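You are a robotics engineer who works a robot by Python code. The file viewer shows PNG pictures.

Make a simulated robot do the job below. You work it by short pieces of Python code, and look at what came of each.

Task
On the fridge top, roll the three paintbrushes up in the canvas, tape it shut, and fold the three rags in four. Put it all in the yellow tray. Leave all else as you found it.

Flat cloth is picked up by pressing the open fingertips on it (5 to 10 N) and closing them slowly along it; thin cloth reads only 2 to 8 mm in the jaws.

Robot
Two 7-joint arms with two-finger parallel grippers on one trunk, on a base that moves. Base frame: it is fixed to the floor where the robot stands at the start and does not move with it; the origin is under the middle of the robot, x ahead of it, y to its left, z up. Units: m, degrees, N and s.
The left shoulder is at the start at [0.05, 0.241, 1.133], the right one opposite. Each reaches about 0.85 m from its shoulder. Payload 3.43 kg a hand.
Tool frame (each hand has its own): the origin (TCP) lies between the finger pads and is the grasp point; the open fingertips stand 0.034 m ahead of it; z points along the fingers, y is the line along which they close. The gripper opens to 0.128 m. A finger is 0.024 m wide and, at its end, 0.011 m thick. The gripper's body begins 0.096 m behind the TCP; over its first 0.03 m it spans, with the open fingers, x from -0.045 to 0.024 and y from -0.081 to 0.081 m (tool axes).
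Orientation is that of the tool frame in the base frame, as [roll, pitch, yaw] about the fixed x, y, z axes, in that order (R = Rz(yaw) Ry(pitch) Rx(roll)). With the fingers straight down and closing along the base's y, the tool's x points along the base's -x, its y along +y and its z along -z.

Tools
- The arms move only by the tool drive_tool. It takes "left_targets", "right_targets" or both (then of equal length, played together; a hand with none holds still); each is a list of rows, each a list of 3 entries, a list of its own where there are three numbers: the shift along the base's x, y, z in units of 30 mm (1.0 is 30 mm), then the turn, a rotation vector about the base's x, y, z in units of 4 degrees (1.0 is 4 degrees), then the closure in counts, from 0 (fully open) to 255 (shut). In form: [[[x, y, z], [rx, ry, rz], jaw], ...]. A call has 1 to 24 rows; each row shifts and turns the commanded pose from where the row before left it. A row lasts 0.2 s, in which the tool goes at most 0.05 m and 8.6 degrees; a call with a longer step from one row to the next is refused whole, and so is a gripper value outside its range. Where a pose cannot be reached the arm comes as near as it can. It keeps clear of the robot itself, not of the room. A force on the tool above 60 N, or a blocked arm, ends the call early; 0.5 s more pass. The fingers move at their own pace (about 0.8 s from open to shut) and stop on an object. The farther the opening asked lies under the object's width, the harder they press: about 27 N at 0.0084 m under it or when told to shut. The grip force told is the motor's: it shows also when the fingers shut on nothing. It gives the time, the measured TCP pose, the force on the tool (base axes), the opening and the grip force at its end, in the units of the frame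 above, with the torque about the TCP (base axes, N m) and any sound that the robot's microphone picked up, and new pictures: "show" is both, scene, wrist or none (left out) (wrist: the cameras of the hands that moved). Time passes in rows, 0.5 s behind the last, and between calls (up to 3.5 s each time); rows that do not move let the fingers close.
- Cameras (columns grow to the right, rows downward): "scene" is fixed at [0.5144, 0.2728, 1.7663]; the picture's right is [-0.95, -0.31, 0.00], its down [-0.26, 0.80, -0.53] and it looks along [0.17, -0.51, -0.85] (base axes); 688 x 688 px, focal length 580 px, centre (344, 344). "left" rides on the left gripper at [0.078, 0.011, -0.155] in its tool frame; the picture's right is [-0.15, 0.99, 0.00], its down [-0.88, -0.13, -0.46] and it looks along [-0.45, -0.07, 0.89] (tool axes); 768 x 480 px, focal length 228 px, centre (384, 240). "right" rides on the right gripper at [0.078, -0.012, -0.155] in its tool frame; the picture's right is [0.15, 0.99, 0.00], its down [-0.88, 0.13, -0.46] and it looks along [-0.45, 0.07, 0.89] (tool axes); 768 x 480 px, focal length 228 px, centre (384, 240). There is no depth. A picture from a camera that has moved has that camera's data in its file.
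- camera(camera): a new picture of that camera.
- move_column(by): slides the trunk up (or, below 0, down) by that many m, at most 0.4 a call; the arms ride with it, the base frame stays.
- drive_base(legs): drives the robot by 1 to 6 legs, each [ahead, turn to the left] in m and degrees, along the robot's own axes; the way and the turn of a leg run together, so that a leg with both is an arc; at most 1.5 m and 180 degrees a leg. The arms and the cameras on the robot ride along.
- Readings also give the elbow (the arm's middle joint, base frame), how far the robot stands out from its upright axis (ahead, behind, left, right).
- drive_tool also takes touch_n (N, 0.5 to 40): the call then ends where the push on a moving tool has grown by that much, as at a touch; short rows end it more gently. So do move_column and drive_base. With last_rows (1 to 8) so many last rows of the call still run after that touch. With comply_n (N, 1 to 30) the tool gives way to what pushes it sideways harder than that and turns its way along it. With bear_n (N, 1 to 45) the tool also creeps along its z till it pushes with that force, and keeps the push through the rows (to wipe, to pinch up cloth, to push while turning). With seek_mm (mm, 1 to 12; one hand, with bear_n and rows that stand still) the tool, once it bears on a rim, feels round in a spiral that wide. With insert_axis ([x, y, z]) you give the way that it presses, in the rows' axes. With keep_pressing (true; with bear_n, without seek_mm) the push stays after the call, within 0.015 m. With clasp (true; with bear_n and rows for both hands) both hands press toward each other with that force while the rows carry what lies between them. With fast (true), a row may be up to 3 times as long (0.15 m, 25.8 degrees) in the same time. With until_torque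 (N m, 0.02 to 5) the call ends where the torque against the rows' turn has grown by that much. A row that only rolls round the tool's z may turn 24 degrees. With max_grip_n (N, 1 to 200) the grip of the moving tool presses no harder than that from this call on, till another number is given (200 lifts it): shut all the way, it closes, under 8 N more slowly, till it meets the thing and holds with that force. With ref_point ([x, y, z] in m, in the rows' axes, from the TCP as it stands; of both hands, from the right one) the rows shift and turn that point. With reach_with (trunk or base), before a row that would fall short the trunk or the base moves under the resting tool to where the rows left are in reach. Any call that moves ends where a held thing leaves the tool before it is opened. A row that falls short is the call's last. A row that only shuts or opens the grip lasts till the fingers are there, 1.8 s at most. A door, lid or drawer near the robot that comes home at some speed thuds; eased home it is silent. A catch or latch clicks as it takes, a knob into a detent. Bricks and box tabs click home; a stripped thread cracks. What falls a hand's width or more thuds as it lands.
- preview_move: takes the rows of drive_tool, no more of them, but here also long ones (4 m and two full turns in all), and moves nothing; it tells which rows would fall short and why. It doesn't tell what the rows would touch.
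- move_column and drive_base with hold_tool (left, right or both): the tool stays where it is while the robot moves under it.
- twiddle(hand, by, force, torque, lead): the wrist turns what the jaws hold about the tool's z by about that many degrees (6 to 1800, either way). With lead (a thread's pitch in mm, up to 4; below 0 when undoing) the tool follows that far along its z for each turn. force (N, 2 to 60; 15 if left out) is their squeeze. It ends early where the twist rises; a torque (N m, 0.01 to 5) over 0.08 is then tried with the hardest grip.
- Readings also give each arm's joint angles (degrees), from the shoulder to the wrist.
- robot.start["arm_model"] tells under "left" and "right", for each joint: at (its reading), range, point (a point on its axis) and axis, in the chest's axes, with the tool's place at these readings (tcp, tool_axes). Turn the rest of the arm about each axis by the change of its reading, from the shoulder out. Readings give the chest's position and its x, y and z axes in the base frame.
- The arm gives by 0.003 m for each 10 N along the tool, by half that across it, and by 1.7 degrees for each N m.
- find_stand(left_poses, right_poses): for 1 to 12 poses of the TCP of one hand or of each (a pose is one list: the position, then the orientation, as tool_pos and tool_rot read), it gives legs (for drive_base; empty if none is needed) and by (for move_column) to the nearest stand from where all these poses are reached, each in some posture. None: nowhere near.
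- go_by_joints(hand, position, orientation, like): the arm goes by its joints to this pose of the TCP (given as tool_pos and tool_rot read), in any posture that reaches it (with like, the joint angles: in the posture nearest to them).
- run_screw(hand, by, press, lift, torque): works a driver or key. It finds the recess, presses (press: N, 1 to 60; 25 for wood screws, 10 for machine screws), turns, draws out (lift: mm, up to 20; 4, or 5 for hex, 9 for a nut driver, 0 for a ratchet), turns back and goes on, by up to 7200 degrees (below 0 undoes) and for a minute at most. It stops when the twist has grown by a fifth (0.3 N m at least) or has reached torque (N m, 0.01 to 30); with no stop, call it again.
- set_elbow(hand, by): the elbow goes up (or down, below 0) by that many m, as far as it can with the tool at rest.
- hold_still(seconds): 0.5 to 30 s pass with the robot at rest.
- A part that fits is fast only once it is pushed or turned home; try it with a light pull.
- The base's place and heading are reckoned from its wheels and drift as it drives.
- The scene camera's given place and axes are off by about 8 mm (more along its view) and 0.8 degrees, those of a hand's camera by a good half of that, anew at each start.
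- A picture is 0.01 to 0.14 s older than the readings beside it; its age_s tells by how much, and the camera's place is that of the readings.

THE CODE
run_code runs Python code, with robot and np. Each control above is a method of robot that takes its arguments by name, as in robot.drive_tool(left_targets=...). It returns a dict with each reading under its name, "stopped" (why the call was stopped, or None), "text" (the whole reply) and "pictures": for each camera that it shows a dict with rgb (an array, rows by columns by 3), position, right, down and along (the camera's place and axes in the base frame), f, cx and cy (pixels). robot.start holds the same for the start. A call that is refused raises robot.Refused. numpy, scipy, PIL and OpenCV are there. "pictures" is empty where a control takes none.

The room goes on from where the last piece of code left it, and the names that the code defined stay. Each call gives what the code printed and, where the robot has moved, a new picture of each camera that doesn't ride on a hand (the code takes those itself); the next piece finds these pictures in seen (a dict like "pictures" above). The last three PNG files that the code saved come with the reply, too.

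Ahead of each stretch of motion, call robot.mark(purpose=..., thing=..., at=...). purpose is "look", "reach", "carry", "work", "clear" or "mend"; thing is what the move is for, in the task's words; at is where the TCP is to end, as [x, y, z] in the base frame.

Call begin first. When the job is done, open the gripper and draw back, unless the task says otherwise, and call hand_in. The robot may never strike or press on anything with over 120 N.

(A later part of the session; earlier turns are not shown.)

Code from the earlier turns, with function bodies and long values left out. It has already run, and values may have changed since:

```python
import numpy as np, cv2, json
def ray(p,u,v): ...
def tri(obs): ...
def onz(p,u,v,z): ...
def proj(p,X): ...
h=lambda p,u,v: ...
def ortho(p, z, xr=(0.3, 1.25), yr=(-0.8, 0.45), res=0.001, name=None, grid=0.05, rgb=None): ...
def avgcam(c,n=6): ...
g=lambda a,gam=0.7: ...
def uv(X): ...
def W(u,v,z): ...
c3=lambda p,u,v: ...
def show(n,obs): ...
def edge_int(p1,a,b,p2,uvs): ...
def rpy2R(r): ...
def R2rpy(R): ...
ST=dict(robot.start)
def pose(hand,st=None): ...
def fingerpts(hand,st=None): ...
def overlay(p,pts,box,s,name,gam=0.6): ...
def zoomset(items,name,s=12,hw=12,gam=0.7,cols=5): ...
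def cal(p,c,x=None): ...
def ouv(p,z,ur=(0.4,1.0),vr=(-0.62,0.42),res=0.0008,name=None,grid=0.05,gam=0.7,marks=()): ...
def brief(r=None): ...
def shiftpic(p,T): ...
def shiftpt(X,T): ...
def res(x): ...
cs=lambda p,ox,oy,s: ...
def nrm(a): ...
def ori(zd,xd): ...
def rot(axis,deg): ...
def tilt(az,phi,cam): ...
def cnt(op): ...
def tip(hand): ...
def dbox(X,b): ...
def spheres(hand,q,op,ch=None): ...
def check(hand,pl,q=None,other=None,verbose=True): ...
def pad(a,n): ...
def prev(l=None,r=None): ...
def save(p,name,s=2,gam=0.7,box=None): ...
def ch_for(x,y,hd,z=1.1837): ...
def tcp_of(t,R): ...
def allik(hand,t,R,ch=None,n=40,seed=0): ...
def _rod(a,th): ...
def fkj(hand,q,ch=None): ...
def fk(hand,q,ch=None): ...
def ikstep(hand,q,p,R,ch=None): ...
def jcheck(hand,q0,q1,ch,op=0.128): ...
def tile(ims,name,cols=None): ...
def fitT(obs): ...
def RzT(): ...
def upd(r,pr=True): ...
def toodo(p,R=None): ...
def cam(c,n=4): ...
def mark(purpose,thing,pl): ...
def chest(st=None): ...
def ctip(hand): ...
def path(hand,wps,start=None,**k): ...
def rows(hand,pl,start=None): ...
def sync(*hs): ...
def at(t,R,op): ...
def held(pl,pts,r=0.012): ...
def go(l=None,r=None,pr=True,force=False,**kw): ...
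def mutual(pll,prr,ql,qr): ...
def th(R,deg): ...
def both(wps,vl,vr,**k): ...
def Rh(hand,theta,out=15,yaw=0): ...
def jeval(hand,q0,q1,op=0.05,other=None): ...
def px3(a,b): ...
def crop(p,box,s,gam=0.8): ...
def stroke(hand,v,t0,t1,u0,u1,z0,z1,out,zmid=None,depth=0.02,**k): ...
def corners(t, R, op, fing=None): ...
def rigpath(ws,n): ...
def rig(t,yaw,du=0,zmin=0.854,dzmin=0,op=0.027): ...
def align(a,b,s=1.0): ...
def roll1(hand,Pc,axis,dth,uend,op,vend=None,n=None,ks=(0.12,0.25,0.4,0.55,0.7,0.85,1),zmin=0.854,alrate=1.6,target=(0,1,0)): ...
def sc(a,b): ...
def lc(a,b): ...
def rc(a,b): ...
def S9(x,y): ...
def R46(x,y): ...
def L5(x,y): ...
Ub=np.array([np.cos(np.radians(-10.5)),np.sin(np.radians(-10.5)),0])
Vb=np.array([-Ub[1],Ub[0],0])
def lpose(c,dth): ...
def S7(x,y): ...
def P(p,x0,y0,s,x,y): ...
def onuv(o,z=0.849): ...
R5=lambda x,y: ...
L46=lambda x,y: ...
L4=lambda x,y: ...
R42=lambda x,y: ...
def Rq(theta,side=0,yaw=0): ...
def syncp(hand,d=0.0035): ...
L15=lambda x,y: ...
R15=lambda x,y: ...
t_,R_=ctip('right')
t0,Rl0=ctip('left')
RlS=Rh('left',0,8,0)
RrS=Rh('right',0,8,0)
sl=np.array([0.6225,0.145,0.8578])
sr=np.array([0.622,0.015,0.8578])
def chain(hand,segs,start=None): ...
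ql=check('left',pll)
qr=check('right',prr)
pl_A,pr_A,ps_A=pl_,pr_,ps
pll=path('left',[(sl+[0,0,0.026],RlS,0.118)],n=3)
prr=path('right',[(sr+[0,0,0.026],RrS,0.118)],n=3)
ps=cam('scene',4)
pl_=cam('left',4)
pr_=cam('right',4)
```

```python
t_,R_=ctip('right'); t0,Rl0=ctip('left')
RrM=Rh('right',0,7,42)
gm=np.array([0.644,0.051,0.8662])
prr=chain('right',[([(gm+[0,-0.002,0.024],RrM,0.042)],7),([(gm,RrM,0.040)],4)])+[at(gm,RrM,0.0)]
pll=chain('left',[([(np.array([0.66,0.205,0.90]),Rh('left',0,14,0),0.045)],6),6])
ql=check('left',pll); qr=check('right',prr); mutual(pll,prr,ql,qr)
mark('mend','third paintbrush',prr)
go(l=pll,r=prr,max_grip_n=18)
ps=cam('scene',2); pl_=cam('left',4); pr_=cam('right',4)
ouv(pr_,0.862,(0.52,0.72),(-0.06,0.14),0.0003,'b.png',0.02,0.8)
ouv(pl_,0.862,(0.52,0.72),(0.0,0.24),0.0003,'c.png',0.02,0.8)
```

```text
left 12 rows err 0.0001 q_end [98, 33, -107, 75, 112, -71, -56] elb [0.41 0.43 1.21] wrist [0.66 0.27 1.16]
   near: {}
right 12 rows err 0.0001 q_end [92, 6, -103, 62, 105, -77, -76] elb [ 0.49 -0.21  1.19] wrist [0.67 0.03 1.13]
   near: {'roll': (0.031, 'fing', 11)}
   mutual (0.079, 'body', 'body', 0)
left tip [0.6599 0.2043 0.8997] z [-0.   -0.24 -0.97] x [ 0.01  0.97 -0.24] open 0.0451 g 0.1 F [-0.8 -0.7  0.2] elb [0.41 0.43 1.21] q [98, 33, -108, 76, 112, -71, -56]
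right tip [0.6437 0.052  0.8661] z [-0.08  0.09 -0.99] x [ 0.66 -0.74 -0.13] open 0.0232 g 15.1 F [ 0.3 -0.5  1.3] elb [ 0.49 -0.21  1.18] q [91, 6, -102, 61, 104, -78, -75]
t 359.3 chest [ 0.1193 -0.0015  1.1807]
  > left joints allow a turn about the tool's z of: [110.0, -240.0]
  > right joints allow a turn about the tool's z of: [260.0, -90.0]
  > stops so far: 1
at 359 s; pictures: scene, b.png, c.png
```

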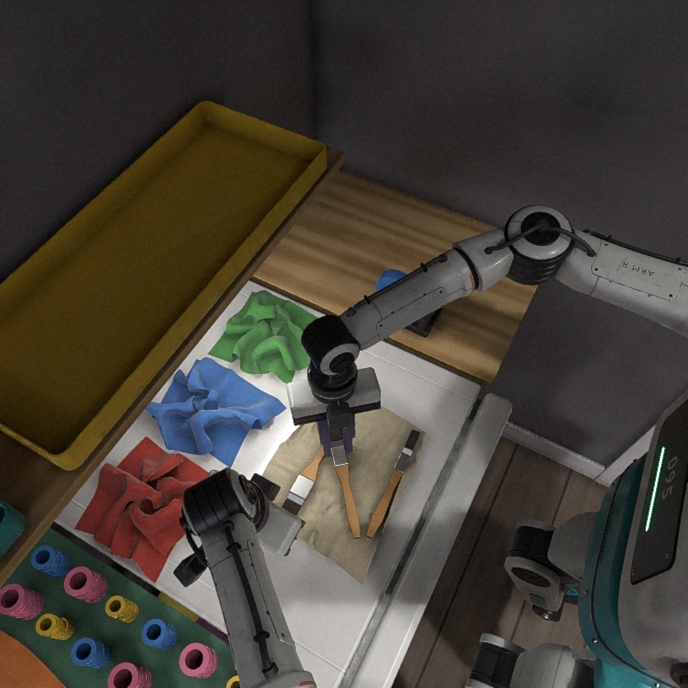

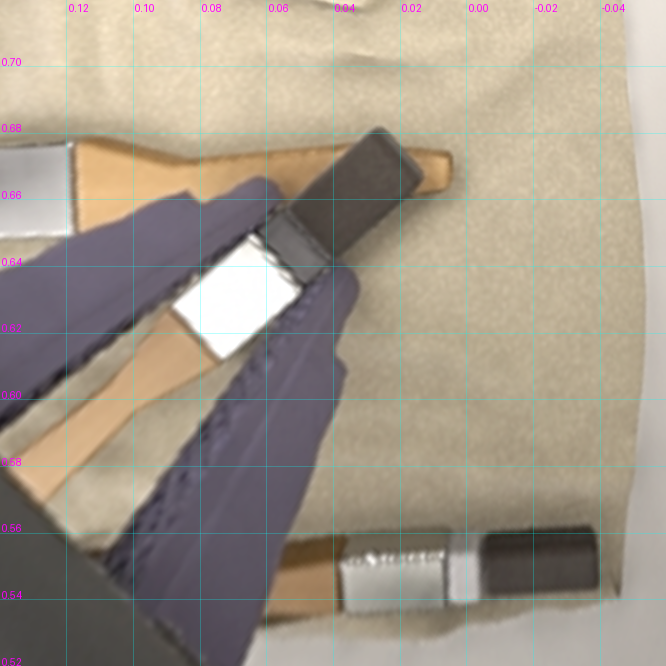

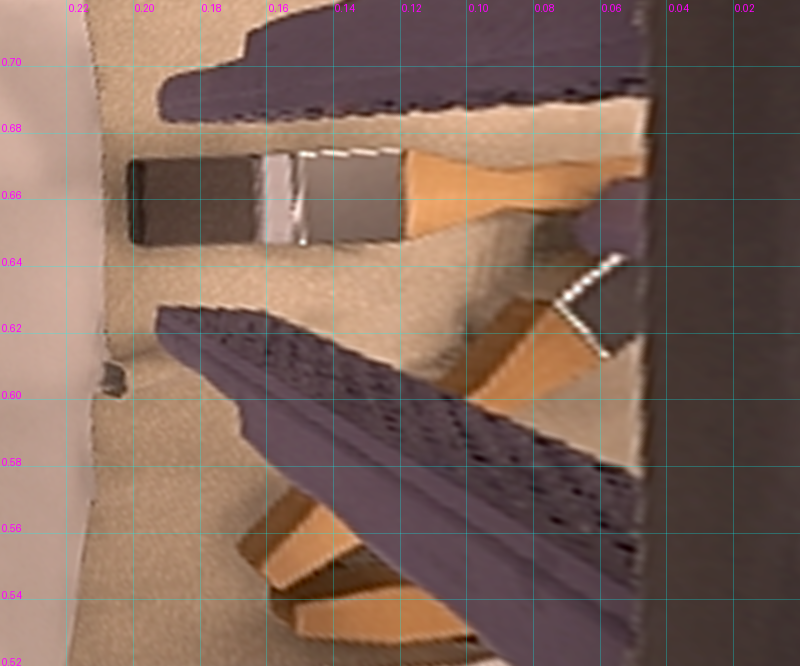

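```python
pl_A,pr_A,ps_A=pl_,pr_,cam('scene',4)
t_,R_=ctip('right')
RrH=Rh('right',0,14,0)
prr=chain('right',[([(t_+[0,0,0.022],R_,0.0)],3),([(np.array([0.66,-0.085,0.905]),Rh('right',0,7,0),0.0)],10)])
pll=[at(*ctip('left'),0.045)]*len(prr)
ql=check('left',pll); qr=check('right',prr); mutual(pll,prr,ql,qr)
mark('mend','third paintbrush',prr)
go(r=prr)
ps=cam('scene',4); pl_=cam('left',4); pr_=cam('right',4)
ouv(ps_A,0.860,(0.48,0.76),(-0.08,0.24),0.0004,'a.png',0.02,0.8)
ouv(ps,0.860,(0.48,0.76),(-0.08,0.24),0.0004,'b.png',0.02,0.8)
ouv(pl_,0.862,(0.52,0.72),(0.0,0.24),0.0003,'c.png',0.02,0.8)
```

```text
left 13 rows err 0.0 q_end [98, 33, -108, 75, 112, -71, -56] elb [0.41 0.43 1.21] wrist [0.66 0.27 1.16]
   near: {}
right 13 rows err 0.0001 q_end [99, 30, -105, 81, 104, -75, -38] elb [ 0.46 -0.34  1.22] wrist [ 0.66 -0.12  1.17]
   near: {'roll': (0.038, 'fing', 0)}
   mutual (0.1, 'body', 'body', 1)
left tip [0.6599 0.2042 0.8998] z [-0.   -0.24 -0.97] x [ 0.01  0.97 -0.24] open 0.0451 g 0.0 F [-0.3  0.3  1.5] elb [0.41 0.43 1.21] q [98, 33, -108, 76, 112, -71, -56]
right tip [ 0.6599 -0.0847  0.9054] z [ 0.    0.13 -0.99] x [-0.   -0.99 -0.13] open 0.0232 g 15.7 F [0.  0.3 0.4] elb [ 0.46 -0.34  1.22] q [99, 31, -106, 82, 104, -74, -38]
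t 362.3 chest [ 0.1193 -0.0016  1.1821]
  > right joints allow a turn about the tool's z of: [220.0, -130.0]
  > stops so far: 1
at 362 s; pictures: scene, a.png, b.png, c.png
```

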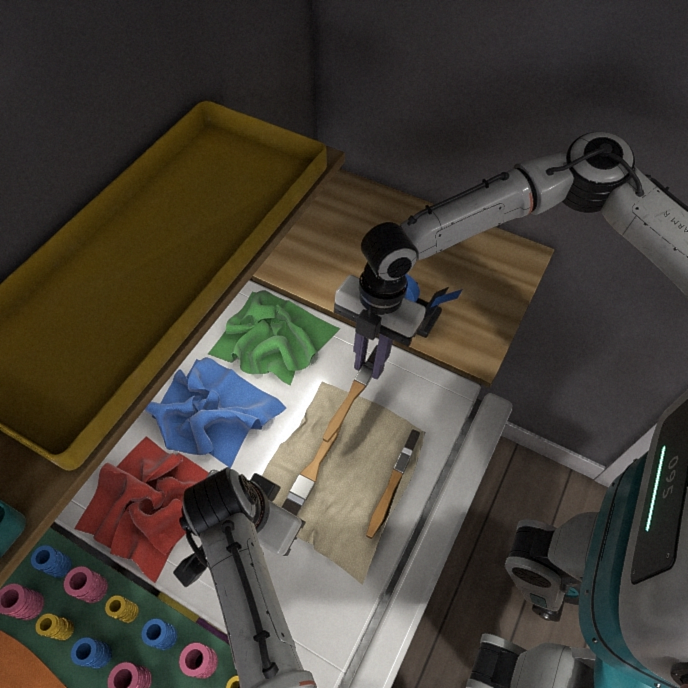

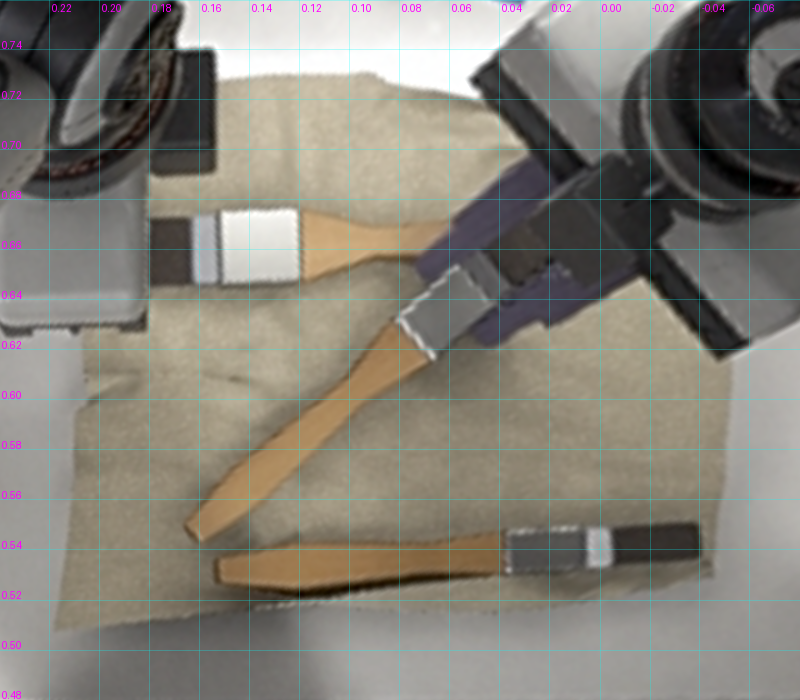

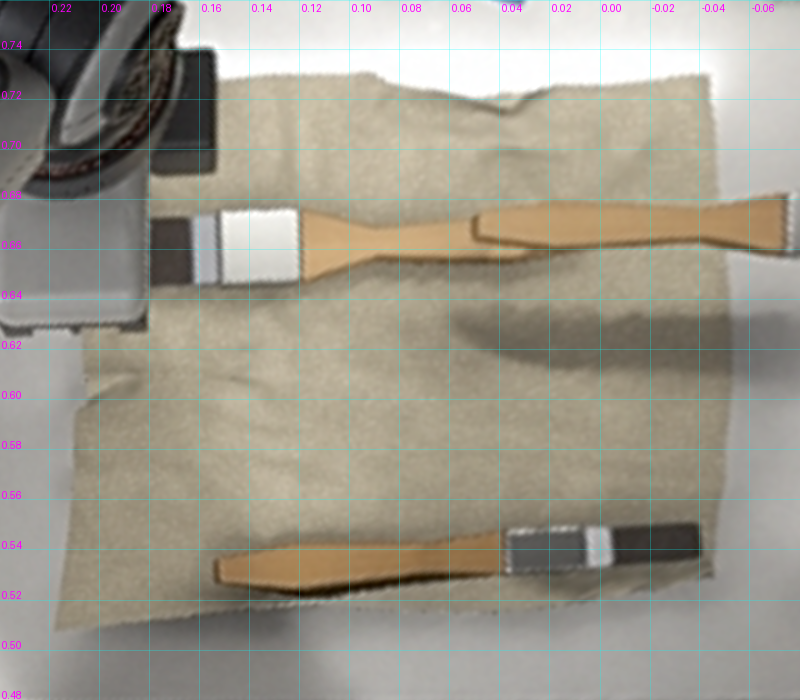

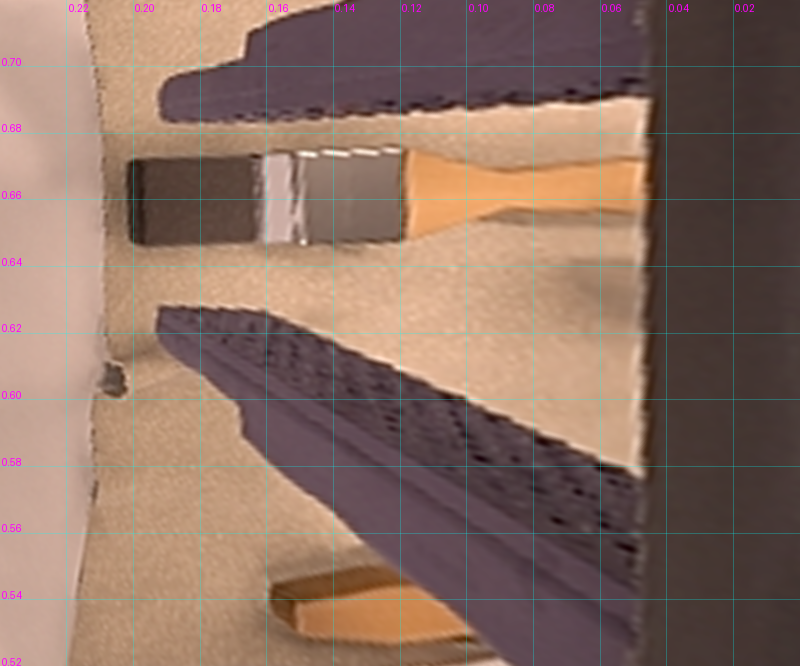

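```python
t0,Rl0=ctip('left')
Rw=Rh('left',0,8,2.3); Rw2=Rh('left',0,8,1.0)
gw=np.array([0.6613,0.134,0.8562]); tw=np.array([0.6325,0.112,0.8568])
pll=chain('left',[([(gw+[0,0.008,0.026],Rw,0.044),(gw,Rw,0.044)],9)])+[at(gw,Rw,0.0)]
mark('mend','wide paintbrush',pll)
go(l=pll,max_grip_n=18)
if 0.026<ST['left_opening']<0.033:
    pll=chain('left',[([(gw+[-0.006,-0.004,0.008],Rw,0.0),(tw+[0.005,0.004,0.007],Rw2,0.0),(tw,Rw2,0.0)],8)])+[at(tw,Rw2,0.040)]*3
    Rn=Rh('left',0,8,3.2)
    pll+=chain('left',[([(tw+[-0.002,0,0.024],Rw2,0.038),(np.array([0.56,0.045,0.892]),Rn,0.032),(np.array([0.541,0.026,0.882]),Rn,0.032)],12)],start=(tw,Rw2,0.04))
    prr=[at(*ctip('right'),0.0)]*len(pll)
    ql=check('left',pll); qr=check('right',prr); mutual(pll,prr,ql,qr)
    mark('mend','wide paintbrush',pll[:8])
    go(l=pll)
ps=cam('scene',2); pl_=cam('left',4); pr_=cam('right',4)
ouv(pl_,0.863,(0.48,0.72),(-0.06,0.22),0.0003,'c.png',0.02,0.8)
crop(pl_,(260,60,520,290),4.6,0.8).save('b.png')
```

```text
left tip [0.661  0.1333 0.8556] z [ 0.   -0.14 -0.99] x [-0.04  0.99 -0.14] open 0.0293 g 16.2 F [-0.1 -0.3  2.1] elb [0.45 0.37 1.2 ] q [96, 20, -111, 72, 107, -68, -44]
right tip [ 0.6599 -0.0843  0.9053] z [ 0.    0.13 -0.99] x [-0.   -0.99 -0.13] open 0.0232 g 16.0 F [-0.8 -1.4  0.8] elb [ 0.46 -0.34  1.22] q [99, 30, -106, 82, 104, -74, -38]
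t 365.6 chest [ 0.1193 -0.0015  1.1816]
  > left joints allow a turn about the tool's z of: [130.0, -230.0]
  > stops so far: 1
left 23 rows err 0.0002 q_end [103, 13, -111, 97, 103, -63, -12] elb [0.45 0.33 1.24] wrist [0.54 0.06 1.15]
   near: {'roll': (0.021, 'fing', 7)}
right 23 rows err 0.0 q_end [99, 30, -106, 81, 104, -75, -38] elb [ 0.46 -0.34  1.22] wrist [ 0.66 -0.12  1.17]
   near: {}
   mutual (0.088, 'body', 'body', 22)
left tip [0.541 0.025 0.882] z [ 0.01 -0.14 -0.99] x [-0.05  0.99 -0.14] open 0.0331 g 0.0 F [1.1 0.5 0.9] elb [0.45 0.33 1.25] q [103, 13, -112, 96, 103, -63, -12]
right tip [ 0.6599 -0.0841  0.9051] z [ 0.    0.13 -0.99] x [-0.   -0.99 -0.13] open 0.0232 g 15.2 F [-0.9 -0.4  0.1] elb [ 0.46 -0.34  1.22] q [99, 30, -106, 82, 104, -74, -38]
t 370.9 chest [ 0.1193 -0.0015  1.1831]
  > left joints allow a turn about the tool's z of: [160.0, -210.0]
  > stops so far: 1
at 371 s; pictures: scene, c.png, b.png
```

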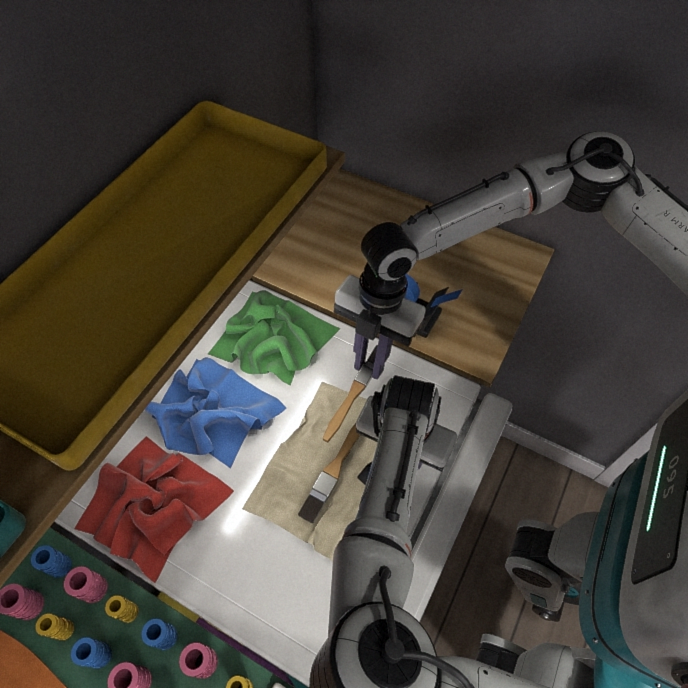

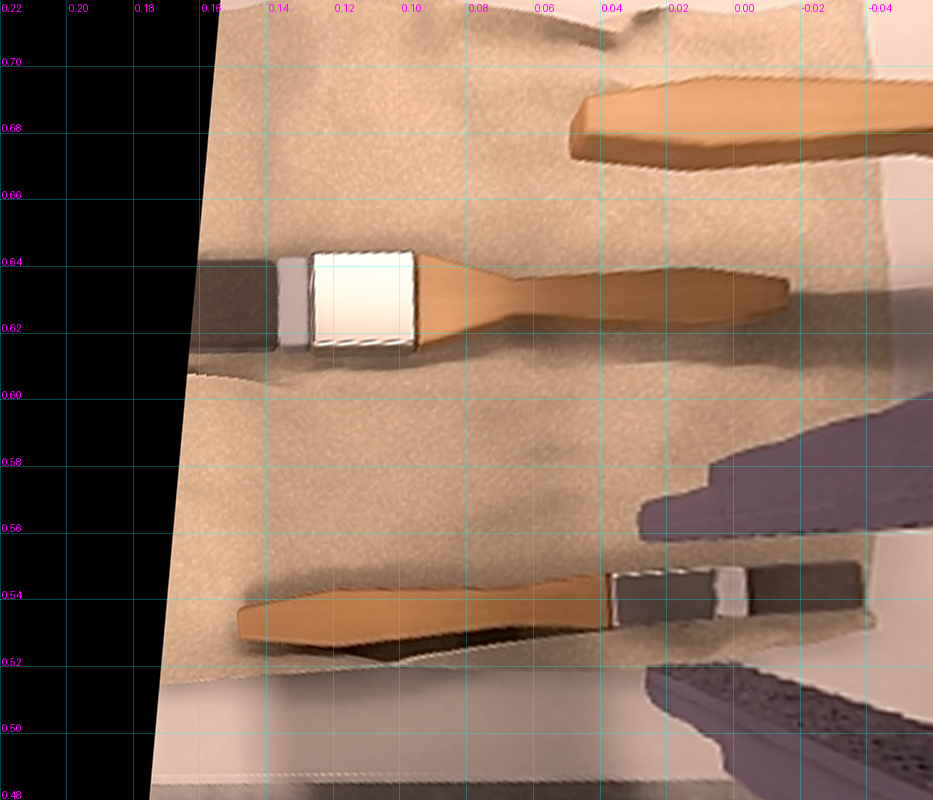

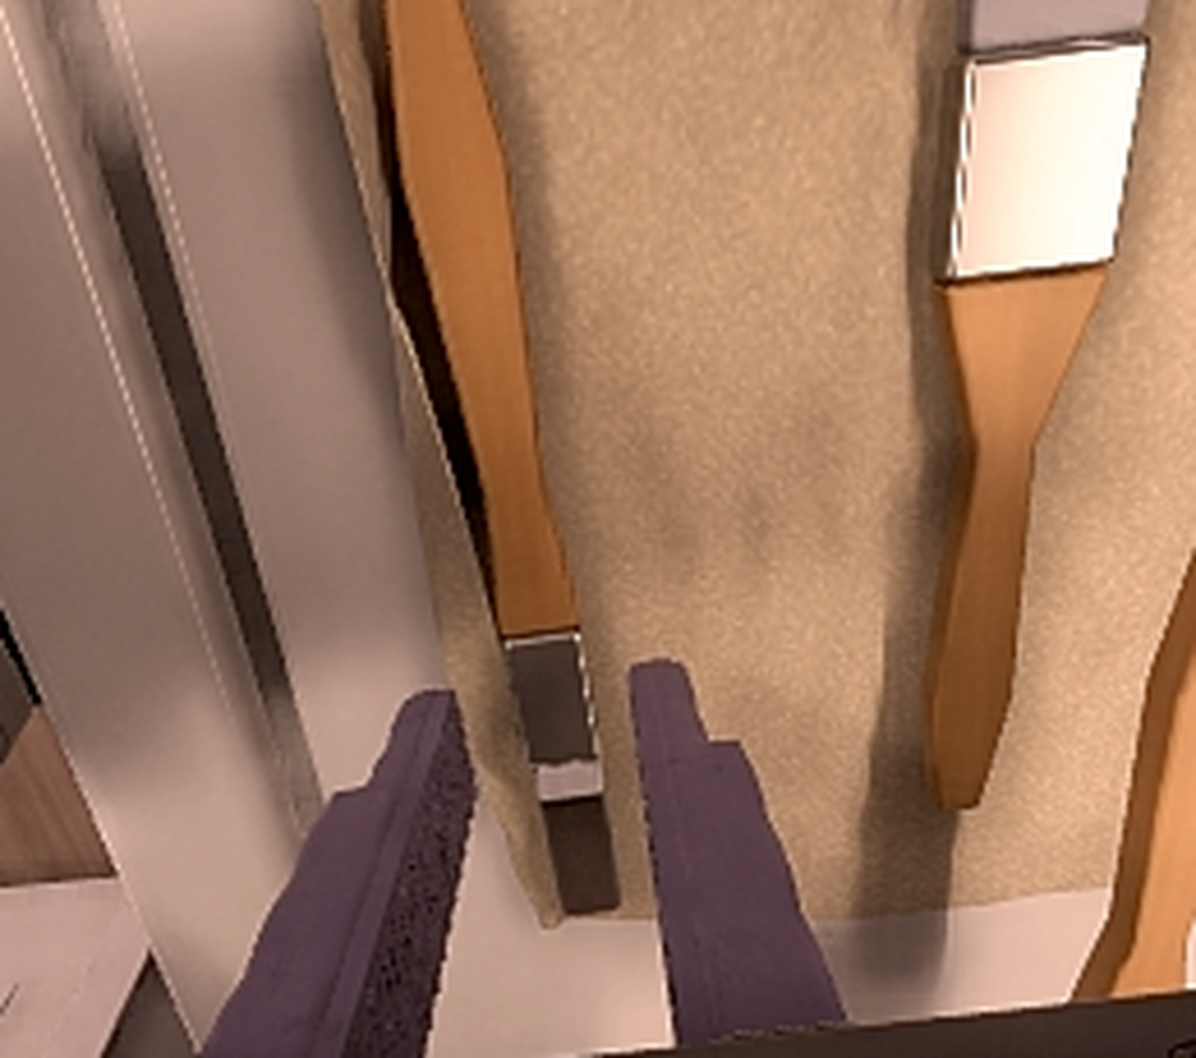

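```python
pr_=cam('right',10)
c=proj(pr_,np.array([0.54*Ub[0]+0.0*Vb[0],0.54*Ub[1]+0.0*Vb[1],0.856])); print(c)
x,y=int(c[0]),int(c[1])
crop(pr_,(x-60,y-50,x+50,y+60),9,0.8).save('a.png')
```

```text
[463.75956873 267.53589214]
at 371 s; pictures: a.png
```

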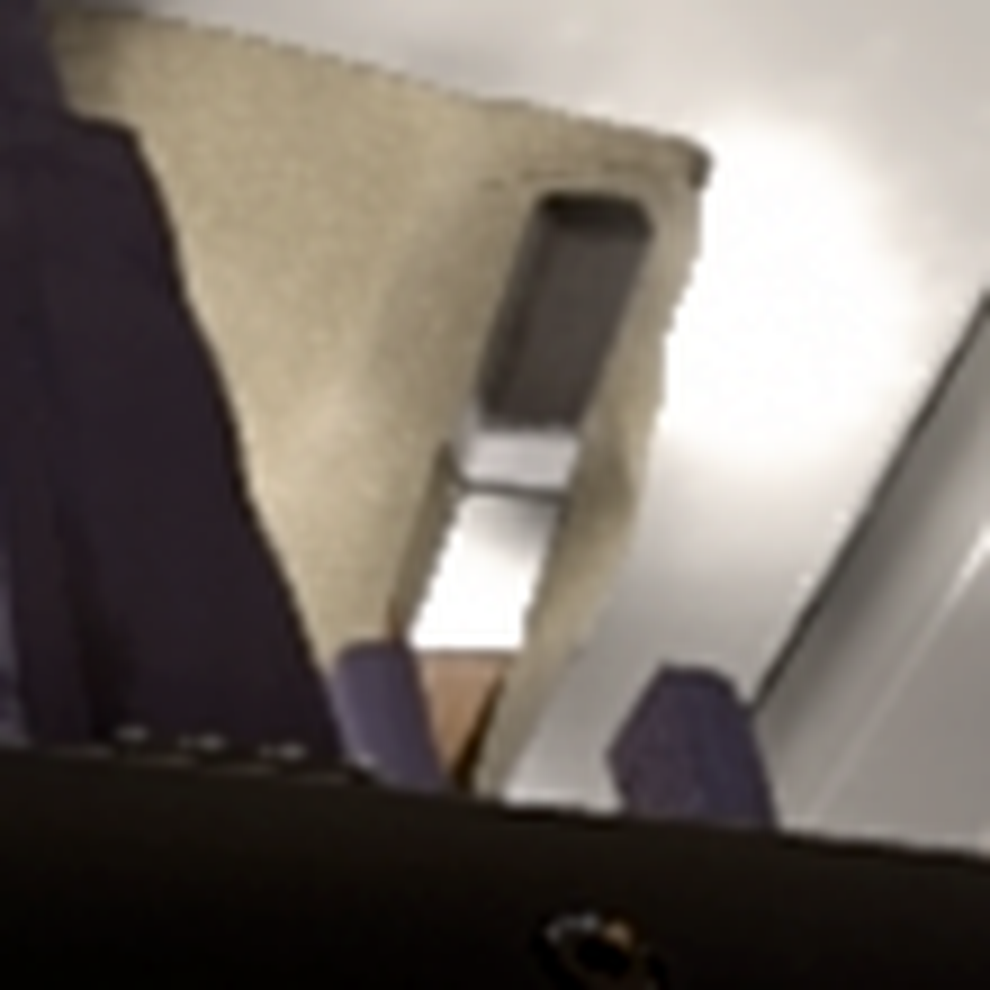

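```python
t0,Rl0=ctip('left')
Rn=Rh('left',0,8,3.0); Rn2=Rh('left',0,8,8.0)
gn=np.array([0.5345,0.129,0.8568]); tn=np.array([0.593,0.1525,0.858])
pll=chain('left',[([(gn+[0,-0.006,0.024],Rn,0.026)],6),([(gn,Rn,0.024)],4)])+[at(gn,Rn,0.0)]
mark('mend','narrow paintbrush',pll)
go(l=pll,max_grip_n=14)
pl_=cam('left',2); crop(pl_,(260,60,520,290),3.5,0.8).save('a.png')
if 0.013<ST['left_opening']<0.019:
    pll=chain('left',[([(gn+[0.002,0,0.016],Rn,0.0),(tn+[-0.008,-0.003,0.012],Rn2,0.0),(tn,Rn2,0.0)],12)])
    mark('mend','narrow paintbrush',pll)
    go(l=pll)
ps=cam('scene',2); pl_=cam('left',4); pr_=cam('right',4)
ouv(pl_,0.863,(0.48,0.72),(-0.06,0.24),0.0003,'c.png',0.02,0.8)
crop(pr_,(330,170,530,330),5,0.8).save('b.png')
```

```text
left tip [0.5342 0.1278 0.8568] z [ 0.   -0.14 -0.99] x [-0.05  0.99 -0.14] open 0.0174 g 8.9 F [-0.5 -0.1  1.6] elb [0.42 0.42 1.23] q [102, 30, -116, 107, 98, -61, -19]
right tip [ 0.6599 -0.0842  0.905 ] z [ 0.    0.13 -0.99] x [-0.   -0.99 -0.13] open 0.0232 g 16.2 F [-0.9 -0.4  0. ] elb [ 0.46 -0.34  1.22] q [99, 30, -106, 82, 104, -74, -38]
t 374.1 chest [ 0.1193 -0.0015  1.1835]
  > left joints allow a turn about the tool's z of: [150.0, -200.0]
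  > stops so far: 1
left tip [0.5935 0.1513 0.8578] z [ 0.02 -0.14 -0.99] x [-0.14  0.98 -0.14] open 0.0173 g 13.3 F [-1.1  0.7  1.7] elb [0.42 0.42 1.23] q [101, 29, -116, 94, 103, -62, -26]
right tip [ 0.6599 -0.0843  0.9052] z [ 0.    0.13 -0.99] x [-0.   -0.99 -0.13] open 0.0232 g 15.8 F [-0.9 -0.8  0.5] elb [ 0.46 -0.34  1.22] q [99, 30, -106, 82, 104, -74, -38]
t 376.8 chest [ 0.1193 -0.0015  1.1827]
  > left joints allow a turn about the tool's z of: [140.0, -210.0]
  > stops so far: 1
at 377 s; pictures: scene, a.png, c.png, b.png
```

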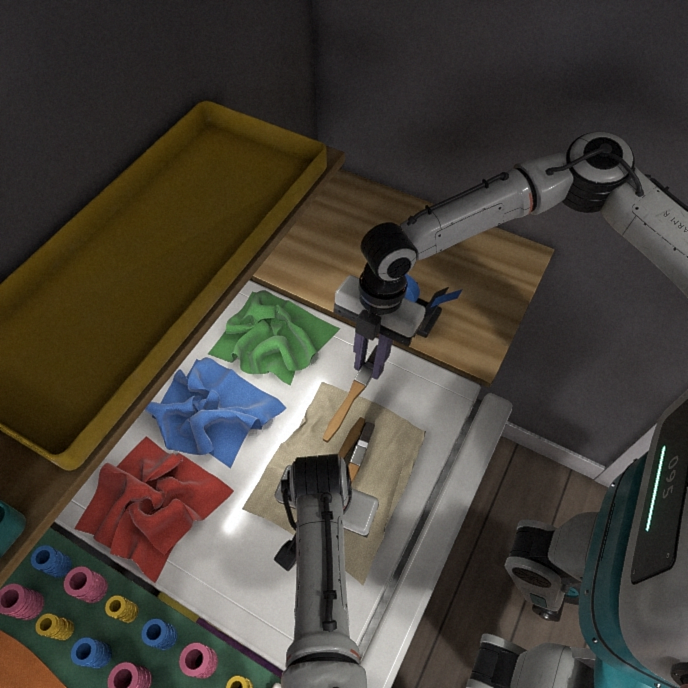

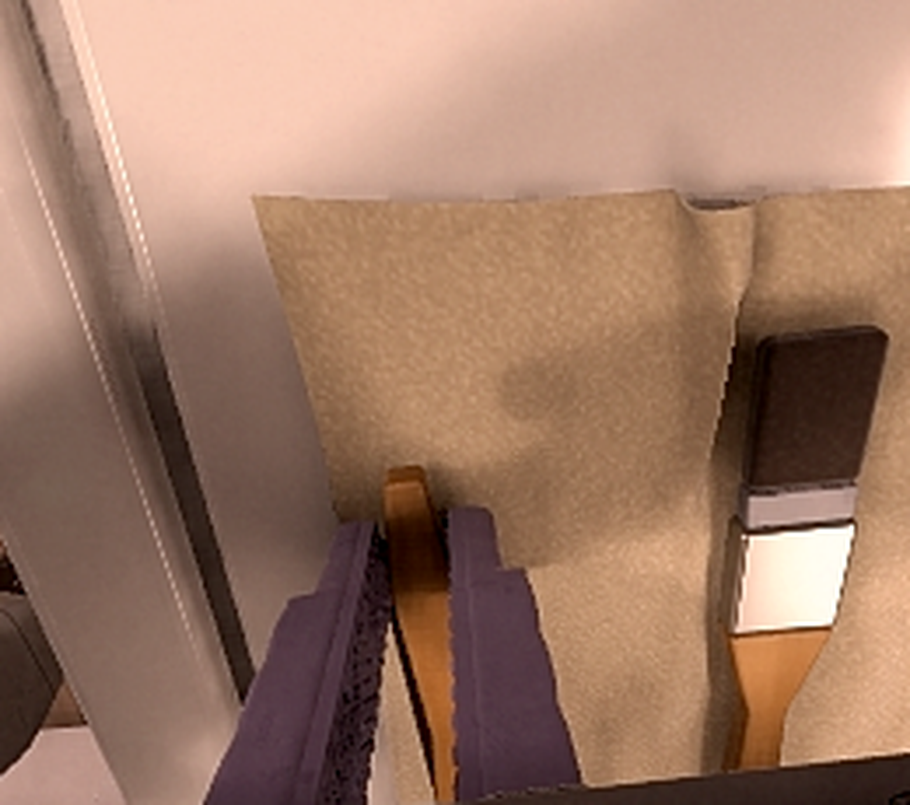

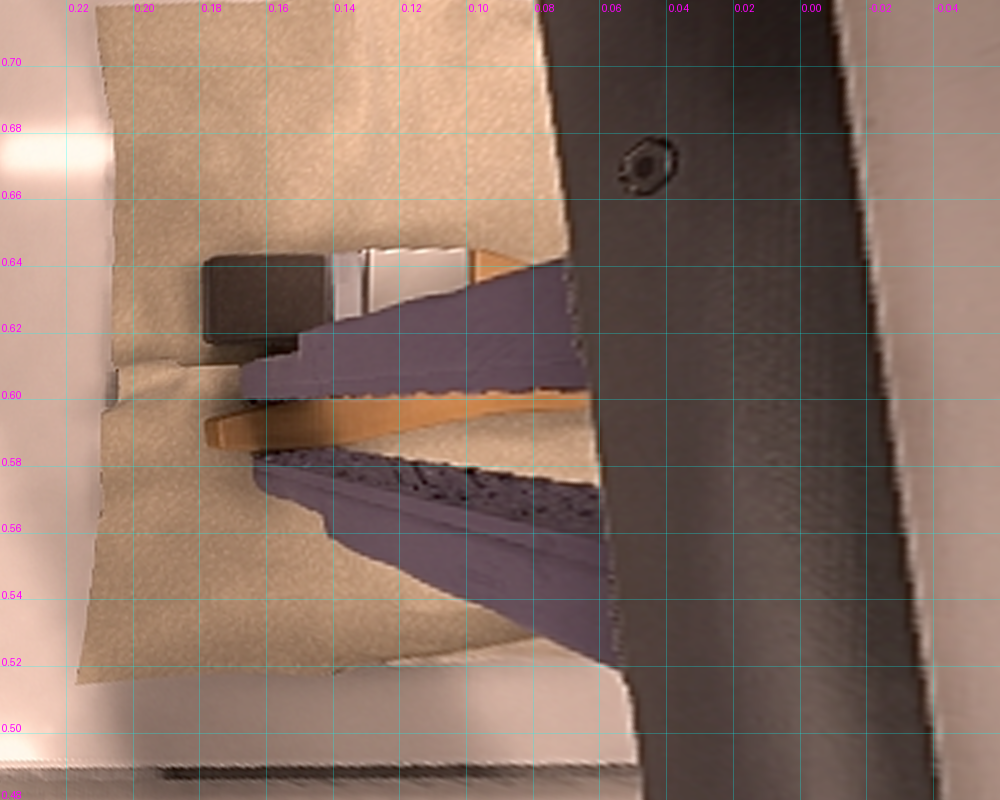

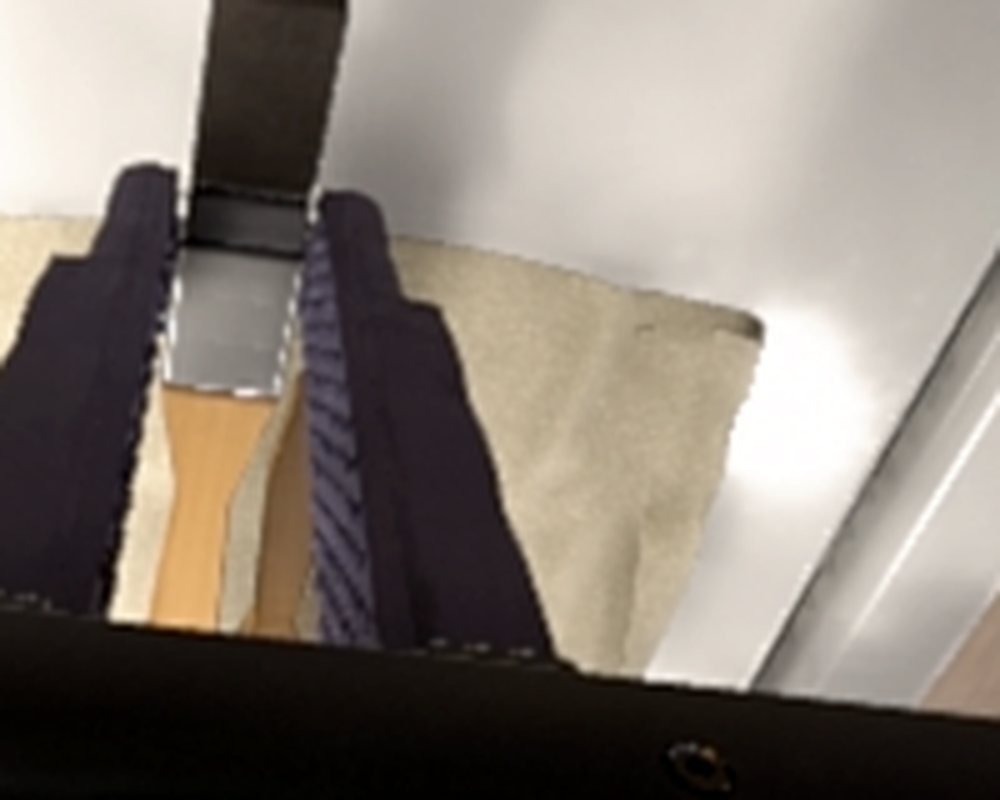

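```python
t0,Rl0=ctip('left'); t_,R_=ctip('right')
Rs=Rh('left',0,8,2.0)
s1=np.array([0.612,0.1525,0.8575]); s2=np.array([0.6215,0.1525,0.8575])
pll=[at(t0,Rl0,0.023)]*3+chain('left',[([(t0+[0,0,0.016],Rl0,0.023)],2),([(s1+[0,0,0.018],Rs,0.076)],3),1,([(s1,Rs,0.076)],3),([(s2,Rs,0.0485)],6),2],start=(t0,Rl0,0.023))
mark('mend','narrow paintbrush',pll)
go(l=pll)
pl_=cam('left',2); ouv(pl_,0.863,(0.54,0.70),(0.04,0.24),0.0003,'a.png',0.02,0.8)
RrT=Rh('right',0,13.5,0.5)
tm=np.array([0.631,0.031,0.8712])
prr=chain('right',[([(np.array([0.634,-0.03,0.895]),RrT,0.0),(tm+[0,-0.004,0.012],RrT,0.0),(tm,RrT,0.0)],12)])
pll=[at(*ctip('left'),0.0485)]*len(prr)
ql=check('left',pll); qr=check('right',prr); mutual(pll,prr,ql,qr)
mark('mend','third paintbrush',prr)
go(r=prr)
pl_=cam('left',4); pr_=cam('right',4)
crop(pl_,(280,130,500,300),5,0.8).save('b.png')
crop(pr_,(280,110,500,300),5,0.8).save('c.png')
```

```text
left tip [0.6213 0.1511 0.857 ] z [ 0.   -0.14 -0.99] x [-0.03  0.99 -0.14] open 0.0484 g 0.4 F [-1.   0.1  0.7] elb [0.43 0.4  1.22] q [100, 26, -115, 85, 106, -64, -38]
right tip [ 0.6599 -0.0843  0.905 ] z [ 0.    0.13 -0.99] x [-0.   -0.99 -0.13] open 0.0232 g 15.4 F [-1.2 -0.5  0.4] elb [ 0.46 -0.34  1.22] q [99, 30, -106, 82, 104, -74, -38]
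t 382.1 chest [ 0.1193 -0.0015  1.1809]
  > left joints allow a turn about the tool's z of: [130.0, -220.0]
  > stops so far: 1
left 12 rows err 0.0 q_end [100, 26, -115, 85, 106, -64, -38] elb [0.43 0.4  1.22] wrist [0.62 0.19 1.12]
   near: {'roll': (0.022, 'fing', 11)}
right 12 rows err 0.0002 q_end [94, 20, -105, 81, 103, -65, -29] elb [ 0.48 -0.29  1.2 ] wrist [ 0.63 -0.03  1.13]
   near: {'roll': (0.034, 'fing', 11)}
   mutual (0.083, 'body', 'body', 11)
left tip [0.6218 0.1513 0.857 ] z [ 0.   -0.14 -0.99] x [-0.03  0.99 -0.14] open 0.0484 g 0.3 F [-0.9 -0.4  1. ] elb [0.43 0.4  1.22] q [99, 26, -115, 85, 106, -64, -39]
right tip [0.6306 0.0316 0.8708] z [-0.    0.24 -0.97] x [ 0.   -0.97 -0.24] open 0.0232 g 16.0 F [0.5 0.4 1.3] elb [ 0.48 -0.29  1.19] q [93, 20, -104, 82, 102, -65, -28]
t 384.8 chest [ 0.1193 -0.0015  1.1821]
  > right joints allow a turn about the tool's z of: [220.0, -140.0]
  > stops so far: 1
at 385 s; pictures: scene, a.png, b.png, c.png
```

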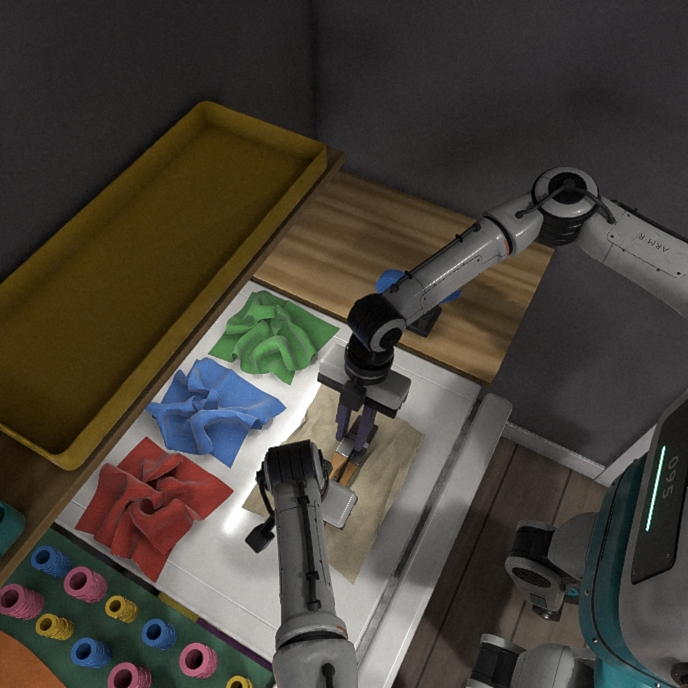

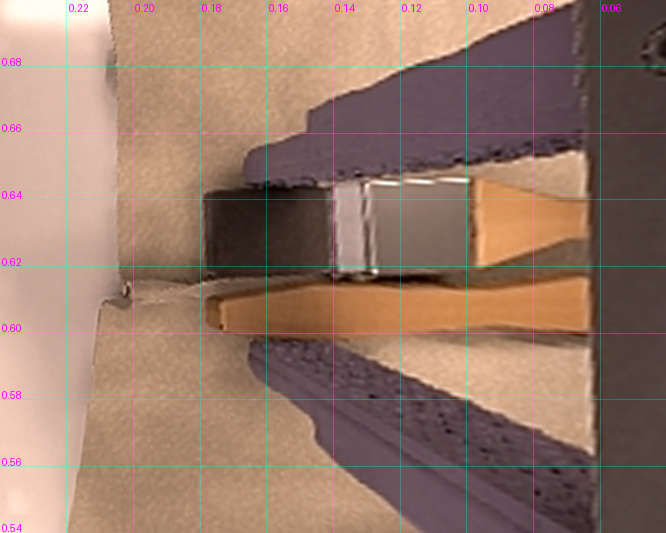

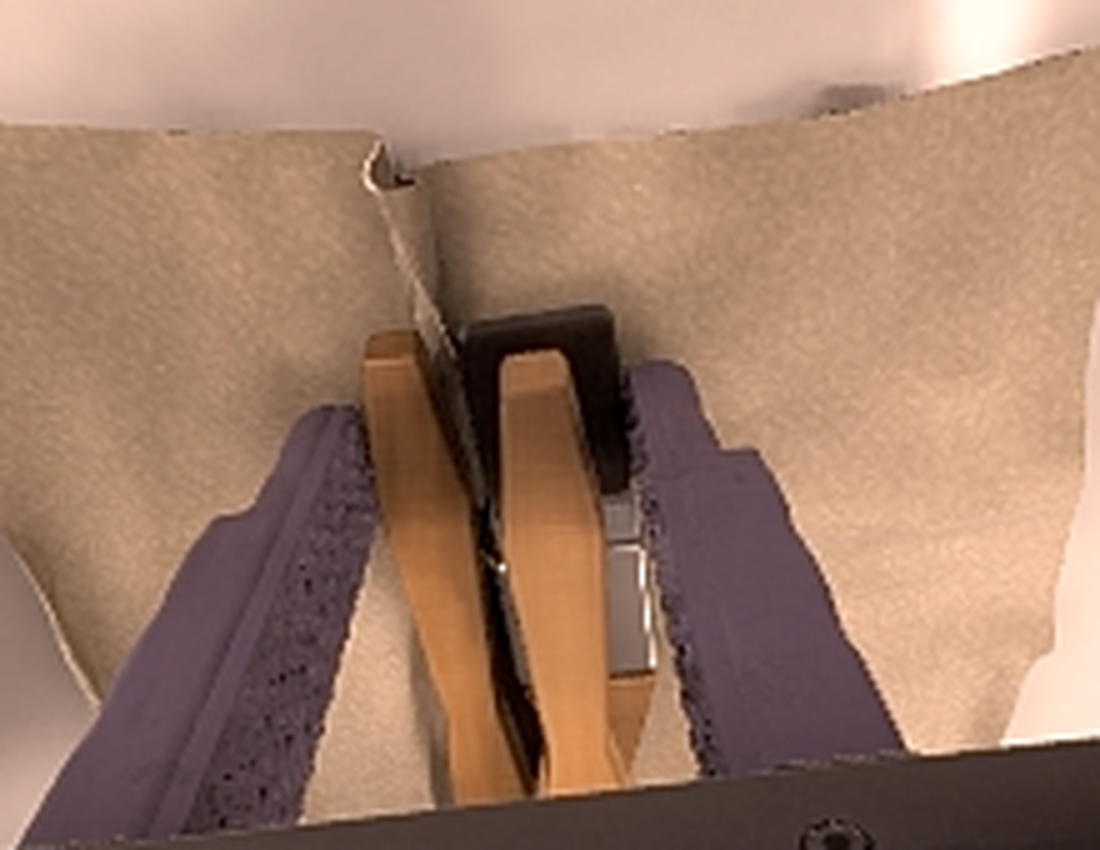

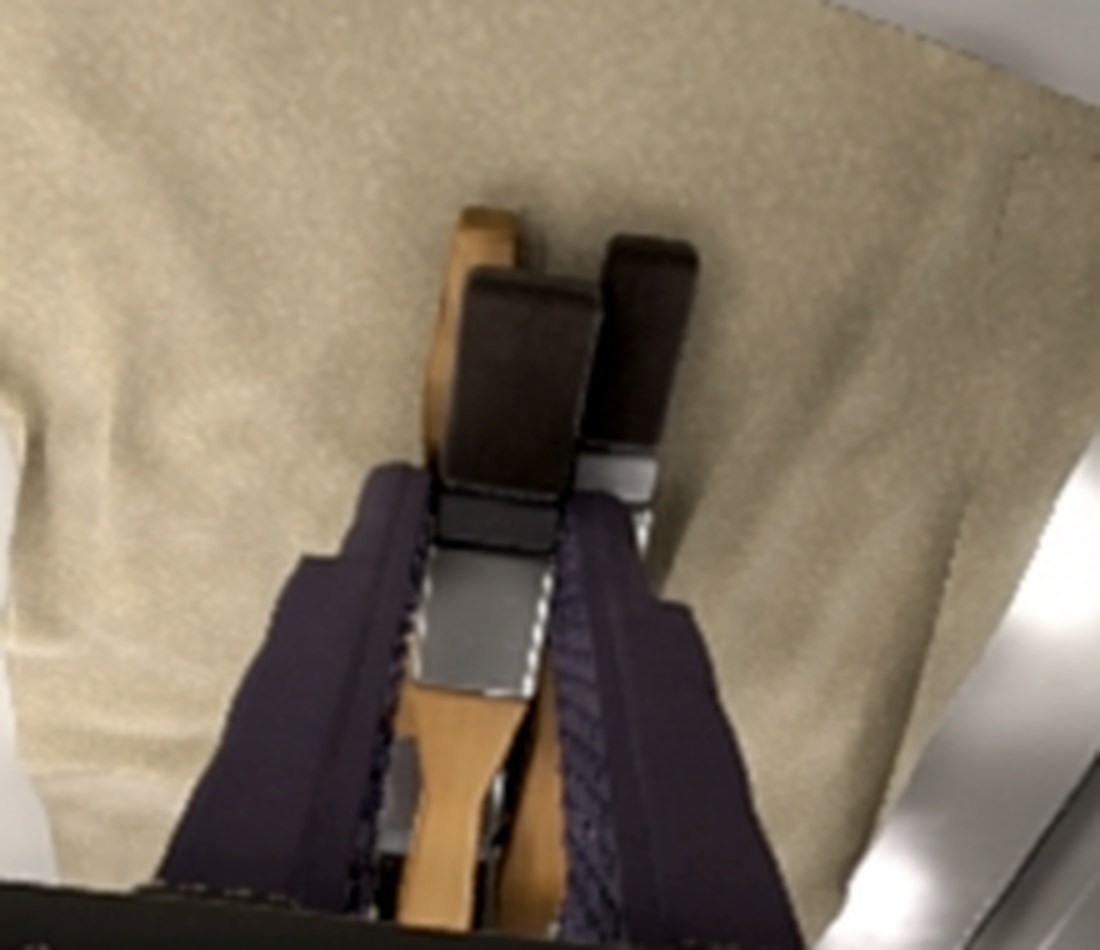

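```python
t_,R_=ctip('right')
prr=[at(t_,R_,0.034)]*4
mark('mend','third paintbrush',prr)
go(r=prr,pr=False)
pl_A=cam('left',4); pr_A=cam('right',4)
r=robot.hold_still(seconds=1.5); upd(r)
pl_=cam('left',4); pr_=cam('right',4)
from PIL import Image
def side(ims,name):
    w=sum(i.width for i in ims); hh=max(i.height for i in ims); o_=Image.new('RGB',(w,hh)); x=0
    for i in ims: o_.paste(i,(x,0)); x+=i.width
    o_.save(name)
side([crop(p,(335,170,435,300),6,0.8) for p in (pl_A,pl_)],'a.png')
side([crop(p,(340,135,440,300),6,0.8) for p in (pr_A,pr_)],'b.png')
print(ST['clock'])
```

```text
left tip [0.6218 0.1514 0.857 ] z [ 0.   -0.14 -0.99] x [-0.03  0.99 -0.14] open 0.0484 g 0.2 F [-0.8 -0.5  1. ] elb [0.43 0.4  1.22] q [99, 26, -115, 85, 106, -64, -39]
right tip [0.6314 0.0322 0.8708] z [-0.    0.24 -0.97] x [ 0.   -0.97 -0.24] open 0.0342 g 0.0 F [-1.2 -0.9  0.9] elb [ 0.48 -0.29  1.19] q [93, 20, -104, 81, 102, -66, -29]
t 387.5 chest [ 0.1193 -0.0015  1.1821]
  > stops so far: 1
387.5
at 388 s; pictures: scene, a.png, b.png
```

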